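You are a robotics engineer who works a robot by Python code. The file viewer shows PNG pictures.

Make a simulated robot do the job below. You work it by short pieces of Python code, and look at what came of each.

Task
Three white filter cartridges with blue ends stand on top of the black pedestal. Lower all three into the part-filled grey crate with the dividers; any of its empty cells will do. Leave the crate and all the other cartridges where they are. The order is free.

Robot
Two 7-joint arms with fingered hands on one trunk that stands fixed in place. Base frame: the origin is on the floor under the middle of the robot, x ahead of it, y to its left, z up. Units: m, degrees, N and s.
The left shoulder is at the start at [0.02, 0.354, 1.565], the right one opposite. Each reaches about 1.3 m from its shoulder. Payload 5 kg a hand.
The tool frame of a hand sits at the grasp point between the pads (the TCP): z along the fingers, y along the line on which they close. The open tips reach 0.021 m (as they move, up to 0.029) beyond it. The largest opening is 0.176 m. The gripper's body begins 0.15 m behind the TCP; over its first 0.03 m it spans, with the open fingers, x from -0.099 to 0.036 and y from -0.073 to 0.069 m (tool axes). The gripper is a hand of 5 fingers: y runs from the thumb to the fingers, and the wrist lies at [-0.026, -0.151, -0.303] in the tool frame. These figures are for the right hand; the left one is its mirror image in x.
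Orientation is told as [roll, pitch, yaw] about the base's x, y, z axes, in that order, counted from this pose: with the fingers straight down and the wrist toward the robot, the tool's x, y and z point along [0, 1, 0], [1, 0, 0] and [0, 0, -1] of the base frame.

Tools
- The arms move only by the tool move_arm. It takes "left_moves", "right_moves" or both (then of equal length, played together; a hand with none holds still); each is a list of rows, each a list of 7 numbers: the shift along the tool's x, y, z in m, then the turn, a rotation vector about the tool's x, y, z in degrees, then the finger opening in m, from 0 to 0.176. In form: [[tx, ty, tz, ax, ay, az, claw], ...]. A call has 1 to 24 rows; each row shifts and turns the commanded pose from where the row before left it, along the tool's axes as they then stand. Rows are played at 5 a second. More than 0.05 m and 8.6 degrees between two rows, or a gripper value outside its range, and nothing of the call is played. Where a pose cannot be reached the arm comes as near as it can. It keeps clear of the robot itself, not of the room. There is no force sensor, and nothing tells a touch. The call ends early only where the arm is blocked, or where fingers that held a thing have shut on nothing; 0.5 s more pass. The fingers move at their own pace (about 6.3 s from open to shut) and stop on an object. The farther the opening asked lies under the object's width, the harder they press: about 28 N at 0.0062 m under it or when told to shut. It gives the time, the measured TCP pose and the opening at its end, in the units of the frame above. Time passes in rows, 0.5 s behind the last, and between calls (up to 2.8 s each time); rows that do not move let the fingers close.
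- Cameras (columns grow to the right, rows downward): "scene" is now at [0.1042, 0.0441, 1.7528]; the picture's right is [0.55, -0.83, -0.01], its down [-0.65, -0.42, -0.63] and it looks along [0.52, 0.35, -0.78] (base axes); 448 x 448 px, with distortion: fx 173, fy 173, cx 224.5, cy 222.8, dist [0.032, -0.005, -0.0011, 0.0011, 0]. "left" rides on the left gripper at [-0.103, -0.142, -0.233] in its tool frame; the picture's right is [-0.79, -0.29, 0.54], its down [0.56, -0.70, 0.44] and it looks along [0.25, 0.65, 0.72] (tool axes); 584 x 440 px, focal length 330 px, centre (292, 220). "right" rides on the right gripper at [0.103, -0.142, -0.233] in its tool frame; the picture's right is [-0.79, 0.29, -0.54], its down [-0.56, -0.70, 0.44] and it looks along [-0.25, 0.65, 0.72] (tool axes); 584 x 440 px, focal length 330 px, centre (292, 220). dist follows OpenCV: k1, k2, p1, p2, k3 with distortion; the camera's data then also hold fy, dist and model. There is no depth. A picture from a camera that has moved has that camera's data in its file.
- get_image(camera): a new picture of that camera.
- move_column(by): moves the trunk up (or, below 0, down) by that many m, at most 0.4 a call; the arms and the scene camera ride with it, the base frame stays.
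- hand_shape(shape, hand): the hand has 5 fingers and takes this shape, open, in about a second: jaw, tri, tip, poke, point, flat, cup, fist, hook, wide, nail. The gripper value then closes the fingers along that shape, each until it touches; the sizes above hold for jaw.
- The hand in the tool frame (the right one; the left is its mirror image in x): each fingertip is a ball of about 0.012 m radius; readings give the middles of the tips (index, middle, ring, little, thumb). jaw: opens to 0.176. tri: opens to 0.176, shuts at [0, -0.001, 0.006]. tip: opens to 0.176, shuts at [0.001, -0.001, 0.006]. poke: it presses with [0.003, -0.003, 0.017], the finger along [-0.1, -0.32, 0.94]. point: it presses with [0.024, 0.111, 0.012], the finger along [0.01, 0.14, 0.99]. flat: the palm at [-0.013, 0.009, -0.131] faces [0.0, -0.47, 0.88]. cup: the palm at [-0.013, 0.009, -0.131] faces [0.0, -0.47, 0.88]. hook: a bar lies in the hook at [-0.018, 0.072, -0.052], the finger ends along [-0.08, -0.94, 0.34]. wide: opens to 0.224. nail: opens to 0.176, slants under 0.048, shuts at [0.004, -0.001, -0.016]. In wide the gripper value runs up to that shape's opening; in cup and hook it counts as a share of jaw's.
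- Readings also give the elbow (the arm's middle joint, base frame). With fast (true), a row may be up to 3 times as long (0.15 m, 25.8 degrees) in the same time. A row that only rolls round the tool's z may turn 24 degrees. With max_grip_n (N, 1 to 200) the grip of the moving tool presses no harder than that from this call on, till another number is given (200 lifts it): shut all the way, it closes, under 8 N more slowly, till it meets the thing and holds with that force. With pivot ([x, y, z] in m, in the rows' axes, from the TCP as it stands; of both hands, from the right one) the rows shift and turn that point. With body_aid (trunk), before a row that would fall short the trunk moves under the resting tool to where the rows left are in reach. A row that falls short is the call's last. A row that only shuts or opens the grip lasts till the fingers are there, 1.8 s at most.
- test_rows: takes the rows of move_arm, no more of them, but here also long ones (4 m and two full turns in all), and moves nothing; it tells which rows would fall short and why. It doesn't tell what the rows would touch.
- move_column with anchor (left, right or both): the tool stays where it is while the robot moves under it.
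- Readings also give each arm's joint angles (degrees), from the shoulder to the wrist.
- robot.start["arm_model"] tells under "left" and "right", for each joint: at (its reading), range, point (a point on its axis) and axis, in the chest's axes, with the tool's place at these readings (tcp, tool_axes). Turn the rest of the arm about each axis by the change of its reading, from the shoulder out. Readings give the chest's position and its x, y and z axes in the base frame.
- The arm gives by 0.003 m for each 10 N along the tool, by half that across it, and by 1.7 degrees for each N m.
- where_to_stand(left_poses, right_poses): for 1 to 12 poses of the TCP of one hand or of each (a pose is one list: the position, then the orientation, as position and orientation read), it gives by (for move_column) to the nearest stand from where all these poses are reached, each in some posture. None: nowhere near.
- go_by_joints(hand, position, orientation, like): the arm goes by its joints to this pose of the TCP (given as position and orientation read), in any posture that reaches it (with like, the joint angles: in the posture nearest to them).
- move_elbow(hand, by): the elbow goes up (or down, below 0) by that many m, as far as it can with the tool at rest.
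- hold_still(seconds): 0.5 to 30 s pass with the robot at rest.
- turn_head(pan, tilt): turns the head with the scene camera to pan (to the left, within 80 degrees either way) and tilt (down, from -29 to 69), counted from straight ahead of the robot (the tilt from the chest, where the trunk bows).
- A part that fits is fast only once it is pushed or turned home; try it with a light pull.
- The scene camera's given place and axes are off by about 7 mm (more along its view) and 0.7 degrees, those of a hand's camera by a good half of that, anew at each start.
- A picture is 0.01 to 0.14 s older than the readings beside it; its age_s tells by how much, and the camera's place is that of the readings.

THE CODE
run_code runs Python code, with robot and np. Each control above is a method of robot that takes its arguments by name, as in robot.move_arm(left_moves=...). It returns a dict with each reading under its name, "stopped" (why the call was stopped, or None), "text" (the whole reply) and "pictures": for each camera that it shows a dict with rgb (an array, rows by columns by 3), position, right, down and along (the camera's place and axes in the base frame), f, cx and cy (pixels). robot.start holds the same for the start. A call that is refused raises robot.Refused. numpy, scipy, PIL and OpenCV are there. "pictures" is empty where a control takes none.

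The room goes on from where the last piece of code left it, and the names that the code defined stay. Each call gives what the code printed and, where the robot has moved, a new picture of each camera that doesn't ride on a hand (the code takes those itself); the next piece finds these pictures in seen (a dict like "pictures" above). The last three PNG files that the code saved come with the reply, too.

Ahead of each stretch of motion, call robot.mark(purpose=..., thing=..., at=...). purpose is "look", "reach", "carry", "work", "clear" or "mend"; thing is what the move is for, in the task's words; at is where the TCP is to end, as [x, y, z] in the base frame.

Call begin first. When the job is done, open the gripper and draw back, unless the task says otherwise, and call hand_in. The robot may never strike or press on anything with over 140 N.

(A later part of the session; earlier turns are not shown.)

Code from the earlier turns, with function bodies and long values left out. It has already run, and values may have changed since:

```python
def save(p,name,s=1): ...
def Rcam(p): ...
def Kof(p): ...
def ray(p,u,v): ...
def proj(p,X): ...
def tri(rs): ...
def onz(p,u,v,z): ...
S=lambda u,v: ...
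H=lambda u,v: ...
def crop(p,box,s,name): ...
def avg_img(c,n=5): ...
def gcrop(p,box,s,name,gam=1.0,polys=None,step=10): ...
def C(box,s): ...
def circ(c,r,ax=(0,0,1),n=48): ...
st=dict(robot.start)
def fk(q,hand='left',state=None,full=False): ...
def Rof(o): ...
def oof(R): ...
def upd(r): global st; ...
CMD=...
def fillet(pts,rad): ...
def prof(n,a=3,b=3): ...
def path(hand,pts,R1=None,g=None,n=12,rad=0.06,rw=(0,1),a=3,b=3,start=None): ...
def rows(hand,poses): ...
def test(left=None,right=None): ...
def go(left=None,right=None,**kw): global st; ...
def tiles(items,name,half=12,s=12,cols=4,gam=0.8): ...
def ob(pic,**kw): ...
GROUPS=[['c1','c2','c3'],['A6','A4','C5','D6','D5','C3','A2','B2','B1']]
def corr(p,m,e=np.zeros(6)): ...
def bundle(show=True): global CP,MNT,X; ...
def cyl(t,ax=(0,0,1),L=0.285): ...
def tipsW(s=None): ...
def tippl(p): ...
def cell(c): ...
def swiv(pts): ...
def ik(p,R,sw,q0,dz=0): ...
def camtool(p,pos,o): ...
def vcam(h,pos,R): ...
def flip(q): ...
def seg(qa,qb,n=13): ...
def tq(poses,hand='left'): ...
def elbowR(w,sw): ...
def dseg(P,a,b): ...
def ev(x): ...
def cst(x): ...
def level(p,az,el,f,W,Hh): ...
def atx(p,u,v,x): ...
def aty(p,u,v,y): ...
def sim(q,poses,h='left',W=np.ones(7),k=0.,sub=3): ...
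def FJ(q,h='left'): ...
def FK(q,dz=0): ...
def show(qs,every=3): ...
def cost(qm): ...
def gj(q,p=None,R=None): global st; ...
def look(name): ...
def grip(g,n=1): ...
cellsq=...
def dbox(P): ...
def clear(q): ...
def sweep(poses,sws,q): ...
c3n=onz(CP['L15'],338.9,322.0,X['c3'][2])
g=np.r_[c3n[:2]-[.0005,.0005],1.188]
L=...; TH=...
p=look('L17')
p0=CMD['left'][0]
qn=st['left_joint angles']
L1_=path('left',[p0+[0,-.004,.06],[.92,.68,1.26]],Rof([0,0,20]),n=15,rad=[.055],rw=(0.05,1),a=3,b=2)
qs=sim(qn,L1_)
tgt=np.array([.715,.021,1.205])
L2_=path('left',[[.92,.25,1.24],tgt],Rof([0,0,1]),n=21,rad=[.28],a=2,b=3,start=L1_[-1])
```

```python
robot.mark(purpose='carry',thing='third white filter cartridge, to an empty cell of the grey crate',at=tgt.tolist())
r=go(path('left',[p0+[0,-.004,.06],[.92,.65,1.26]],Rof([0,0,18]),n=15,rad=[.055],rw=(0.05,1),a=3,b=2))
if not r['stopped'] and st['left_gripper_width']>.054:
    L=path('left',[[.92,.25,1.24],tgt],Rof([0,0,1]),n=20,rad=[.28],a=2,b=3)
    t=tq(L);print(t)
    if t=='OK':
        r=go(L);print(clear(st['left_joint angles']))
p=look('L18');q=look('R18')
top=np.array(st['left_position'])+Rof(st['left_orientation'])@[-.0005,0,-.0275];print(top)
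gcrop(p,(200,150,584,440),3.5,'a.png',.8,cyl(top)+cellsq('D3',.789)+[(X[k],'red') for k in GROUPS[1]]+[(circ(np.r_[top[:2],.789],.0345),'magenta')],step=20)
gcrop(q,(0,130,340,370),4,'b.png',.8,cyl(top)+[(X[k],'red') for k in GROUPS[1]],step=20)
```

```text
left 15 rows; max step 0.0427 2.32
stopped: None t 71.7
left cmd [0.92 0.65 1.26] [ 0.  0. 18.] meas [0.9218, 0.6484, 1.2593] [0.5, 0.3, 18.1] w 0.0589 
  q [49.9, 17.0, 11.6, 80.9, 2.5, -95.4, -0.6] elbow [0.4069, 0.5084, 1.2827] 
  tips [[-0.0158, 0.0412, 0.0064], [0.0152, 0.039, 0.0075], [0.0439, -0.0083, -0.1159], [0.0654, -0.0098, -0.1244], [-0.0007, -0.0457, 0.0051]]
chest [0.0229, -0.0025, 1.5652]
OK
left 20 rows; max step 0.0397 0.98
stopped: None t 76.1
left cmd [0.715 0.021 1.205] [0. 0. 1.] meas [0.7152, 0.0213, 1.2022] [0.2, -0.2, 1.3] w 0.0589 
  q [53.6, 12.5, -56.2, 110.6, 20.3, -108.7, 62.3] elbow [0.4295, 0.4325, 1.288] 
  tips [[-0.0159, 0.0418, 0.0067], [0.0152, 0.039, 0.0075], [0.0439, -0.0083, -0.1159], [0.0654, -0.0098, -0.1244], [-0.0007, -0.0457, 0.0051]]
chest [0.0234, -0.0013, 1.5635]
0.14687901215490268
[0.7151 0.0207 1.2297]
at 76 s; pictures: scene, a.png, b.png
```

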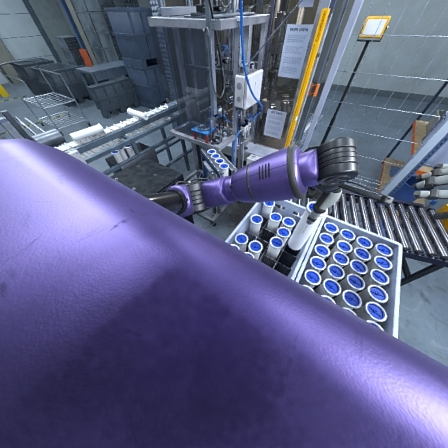

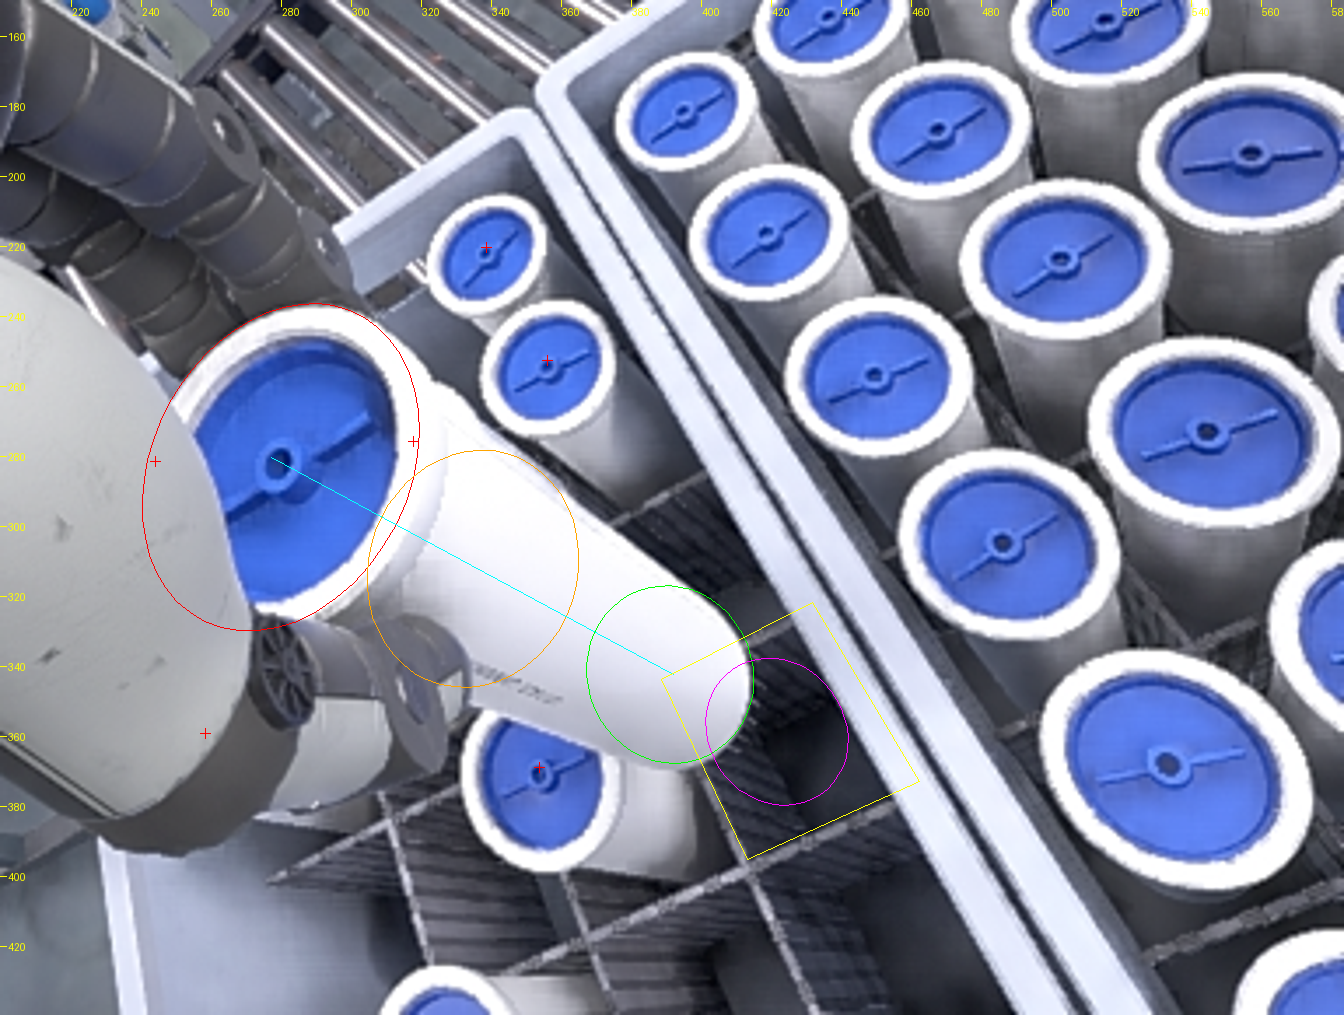

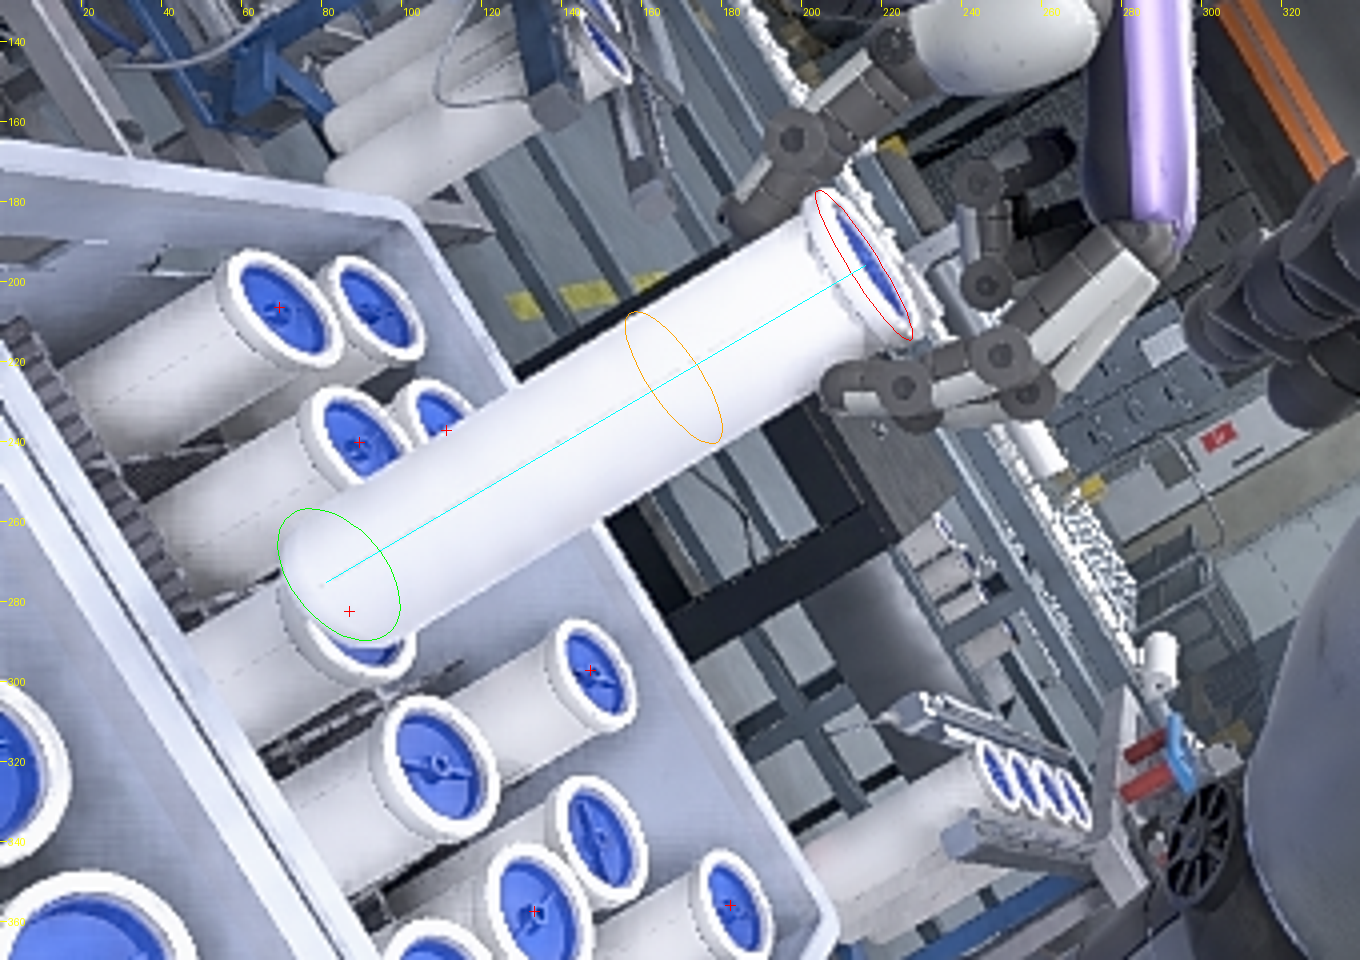

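```python
tgt=np.array([.715,.0188,.862])
L=path('left',[[.715,.0188,1.12],tgt],n=16,a=2,b=6,rad=.02);show(sim(st['left_joint angles'],L),4);t=tq(L);print(t)
if t=='OK':
    robot.mark(purpose='carry',thing='third white filter cartridge, down into its cell',at=tgt.tolist())
    r=go(L)
p=look('L19');q=look('R19')
top=np.array(st['left_position'])+Rof(st['left_orientation'])@[-.0005,0,-.0275];print(top)
gcrop(p,(200,100,584,440),3,'a.png',.8,cyl(top)[:1]+cellsq('D3',.789)+[(X[k],'red') for k in GROUPS[1]],step=20)
gcrop(q,(0,200,300,440),4,'b.png',.8,cyl(np.r_[top[:2],.8886])[:1]+[cyl(X[k])[0] for k in GROUPS[1]],step=20)
```

```text
3 [0.71 0.02 1.12] [  49.   14.  -60.  108.   17. -101.   63.] sw 48 el [0.42 0.44 1.25]
   7 [0.71 0.02 1.  ] [ 43.  16. -64. 102.  11. -91.  65.] sw 48 el [0.38 0.46 1.21]
   11 [0.71 0.02 0.9 ] [ 38.  15. -67.  94.   6. -81.  68.] sw 48 el [0.35 0.45 1.18]
   15 [0.71 0.02 0.86] [ 37.  15. -68.  91.   5. -77.  69.] sw 48 el [0.34 0.45 1.18]
OK
left 16 rows; max step 0.0292 0.0
stopped: None t 79.6
left cmd [0.715  0.0188 0.862 ] [0. 0. 1.] meas [0.7145, 0.0176, 0.8608] [0.1, 0.2, 1.2] w 0.0574 
  q [36.5, 14.6, -67.3, 90.8, 4.3, -77.5, 68.0] elbow [0.3222, 0.4458, 1.1755] 
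  tips [[-0.0162, 0.0415, 0.007], [0.0152, 0.039, 0.0075], [0.0439, -0.0083, -0.1159], [0.0654, -0.0098, -0.1244], [-0.0007, -0.0457, 0.0051]]
chest [0.0233, -0.0011, 1.563]
[0.7146 0.0171 0.8883]
at 80 s; pictures: scene, a.png, b.png
```

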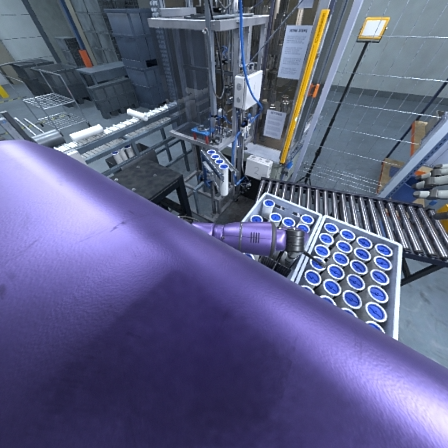

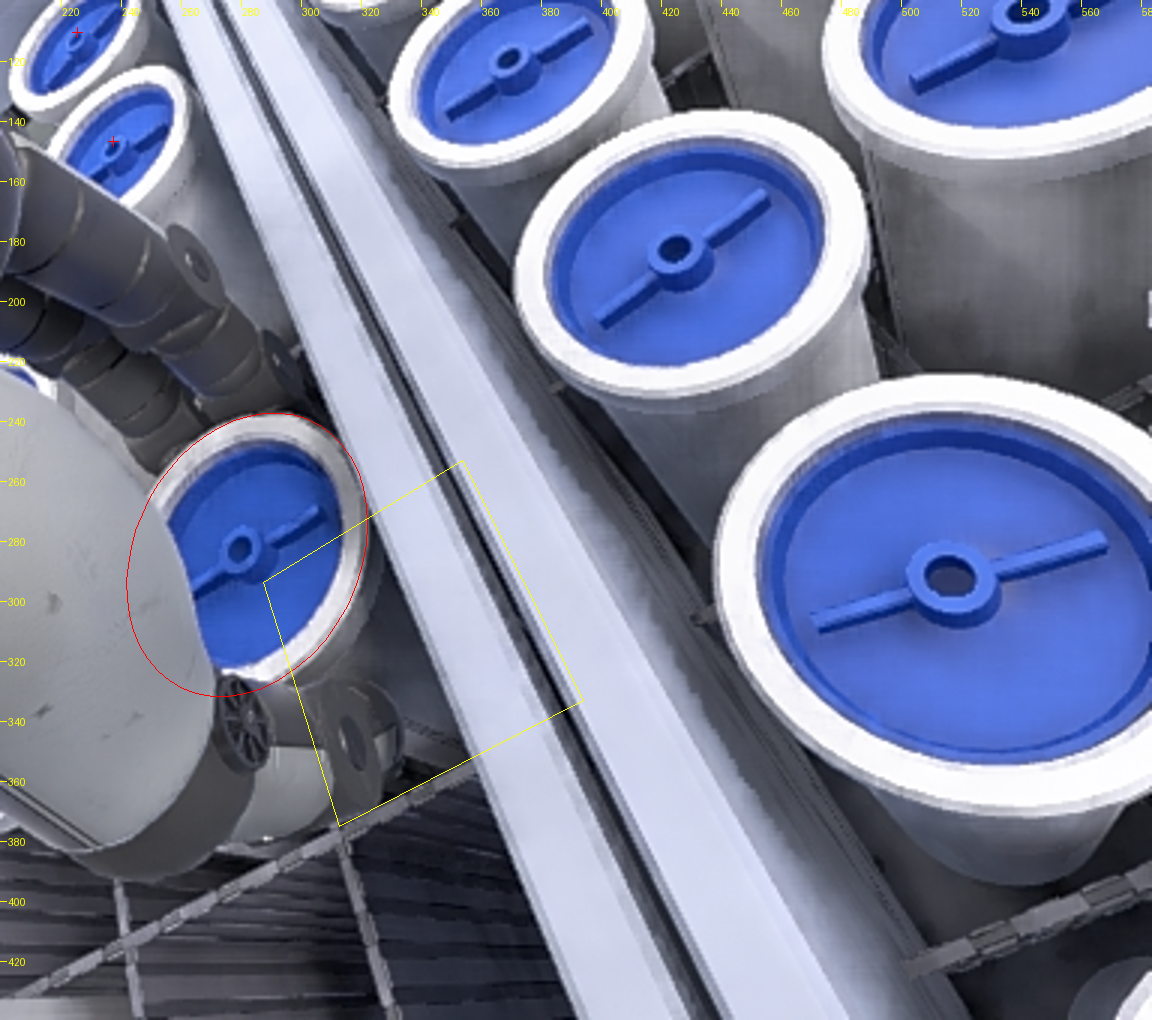

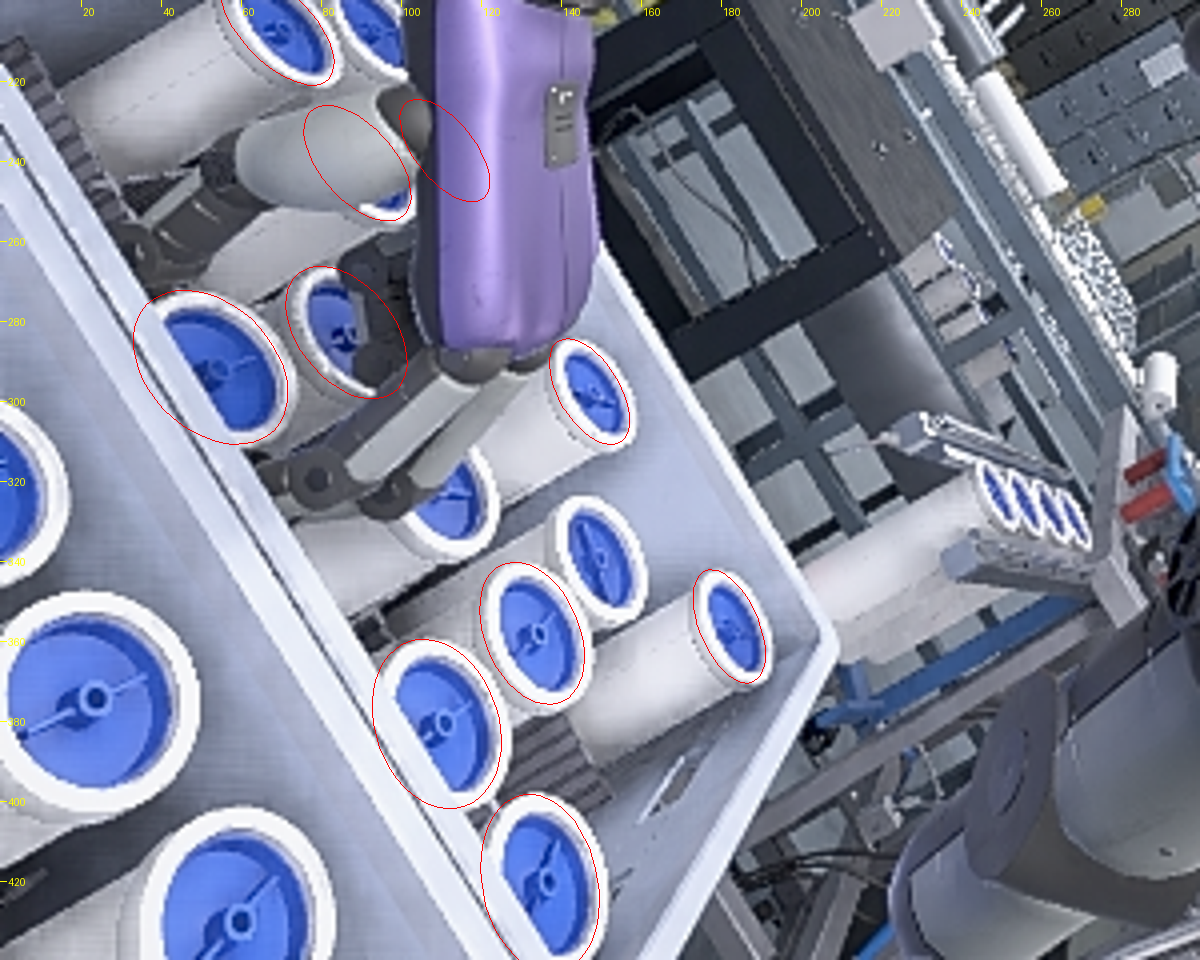

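```python
p0=CMD['left'][0]-[0,0,.001];R_=CMD['left'][1]
robot.mark(purpose='clear',thing='third white filter cartridge, seated in its cell',at=[p0[0],p0[1],1.14])
L=[[p0,R_,.05],[p0,R_,.102]]
U=path('left',[[p0[0],p0[1],1.14]],n=13,a=3,b=3,start=L[-1])
for u in U:
    if u[0][2]>.96: u[2]=.176
print(tq(L+U));show(sim(st['left_joint angles'],U),13)
r=go(L+U)
p=look('L20');q=look('R20');s_=look('S20')
new=[np.array([.9004,.1947,.8886]),np.array([.812,.107,.8886]),np.array([.7146,.0171,.8886])]
ov=[cyl(X[k])[0] for k in GROUPS[1]]+[(circ(t,.039),'lime') for t in new]
gcrop(p,(150,100,584,440),3,'a.png',.8,ov,step=20)
gcrop(q,(0,0,400,440),2.8,'b.png',.8,ov,step=20)
gcrop(s_,(90,110,420,350),4,'c.png',.9,ov,step=20)
```

```text
OK
   12 [0.71 0.02 1.14] [  49.   13.  -58.  109.   17. -103.   62.] sw 47 el [0.42 0.44 1.25]
left 15 rows; max step 0.0286 0.0
stopped: None t 84.0
left cmd [0.715  0.0188 1.14  ] [0. 0. 1.] meas [0.716, 0.0185, 1.1392] [-0.1, -0.1, 1.2] w 0.1687 
  q [49.3, 13.4, -58.4, 108.7, 16.8, -103.2, 62.7] elbow [0.4056, 0.4403, 1.2597] 
  tips [[-0.0146, 0.0978, 0.0069], [0.0151, 0.1006, 0.0072], [0.0422, -0.0109, -0.098], [0.0646, -0.0136, -0.1081], [-0.0001, -0.1012, 0.0037]]
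chest [0.0235, -0.0014, 1.5654]
at 88 s; pictures: scene, a.png, b.png, c.png
```

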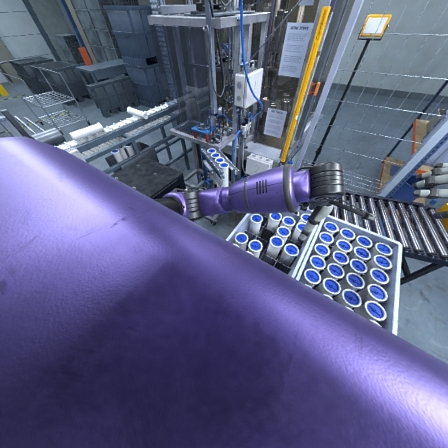

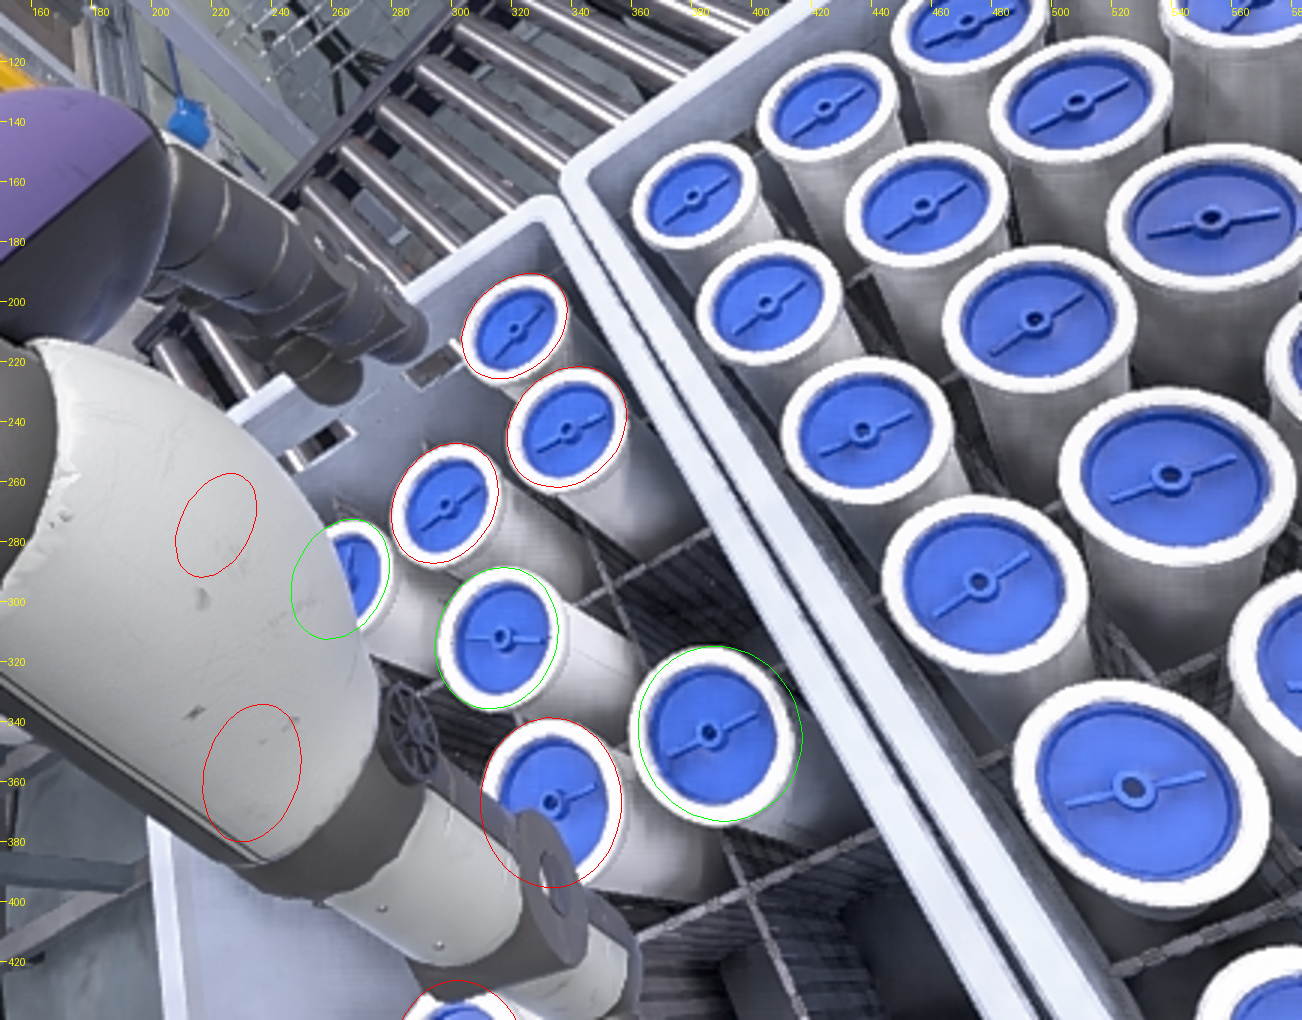

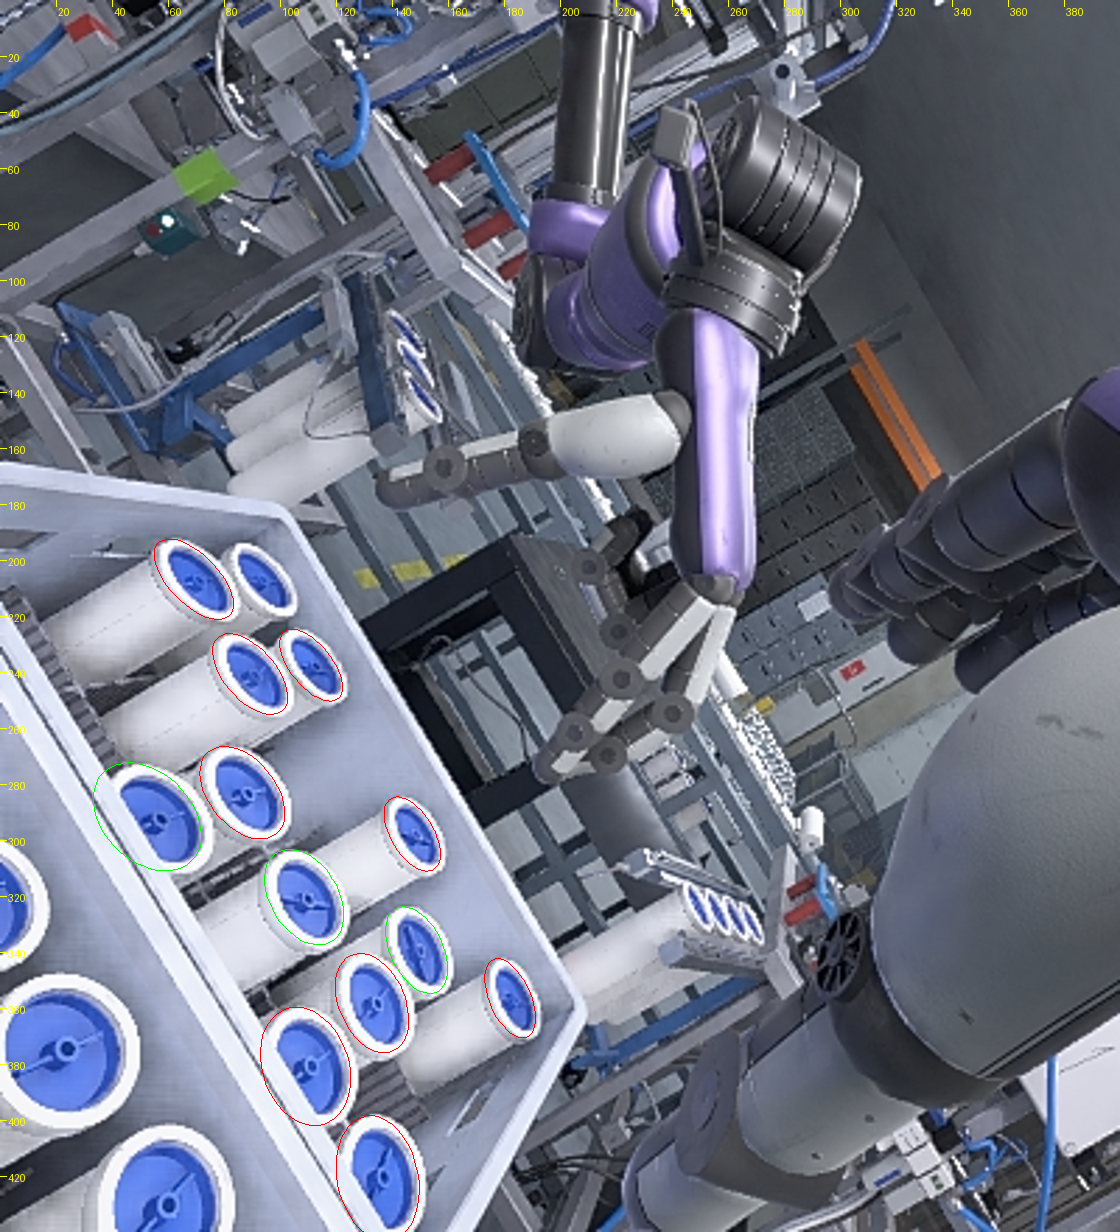

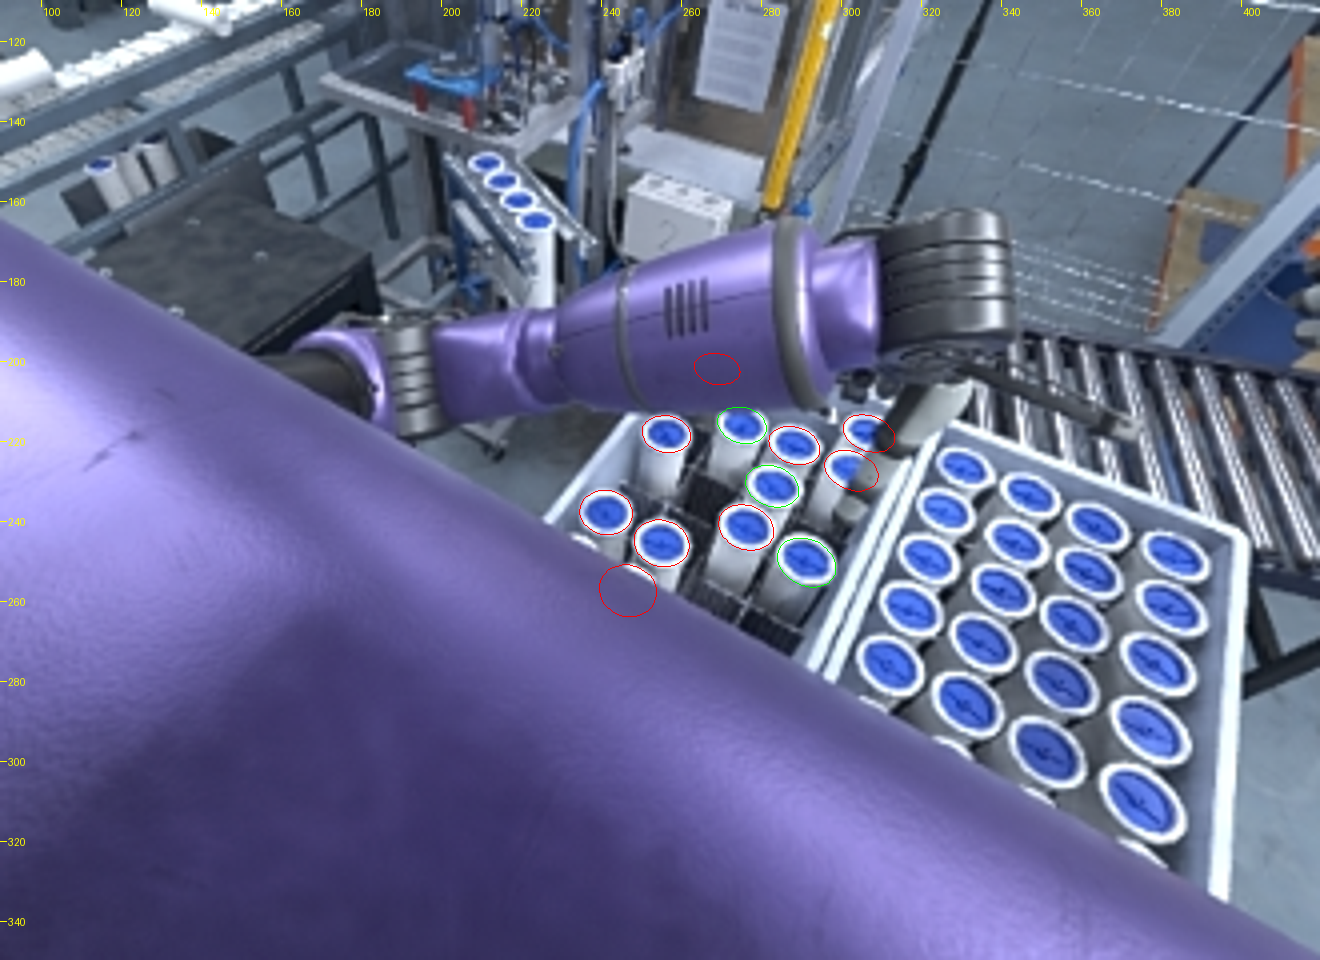

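Request:
hand_in()

```text
Handed in.
```

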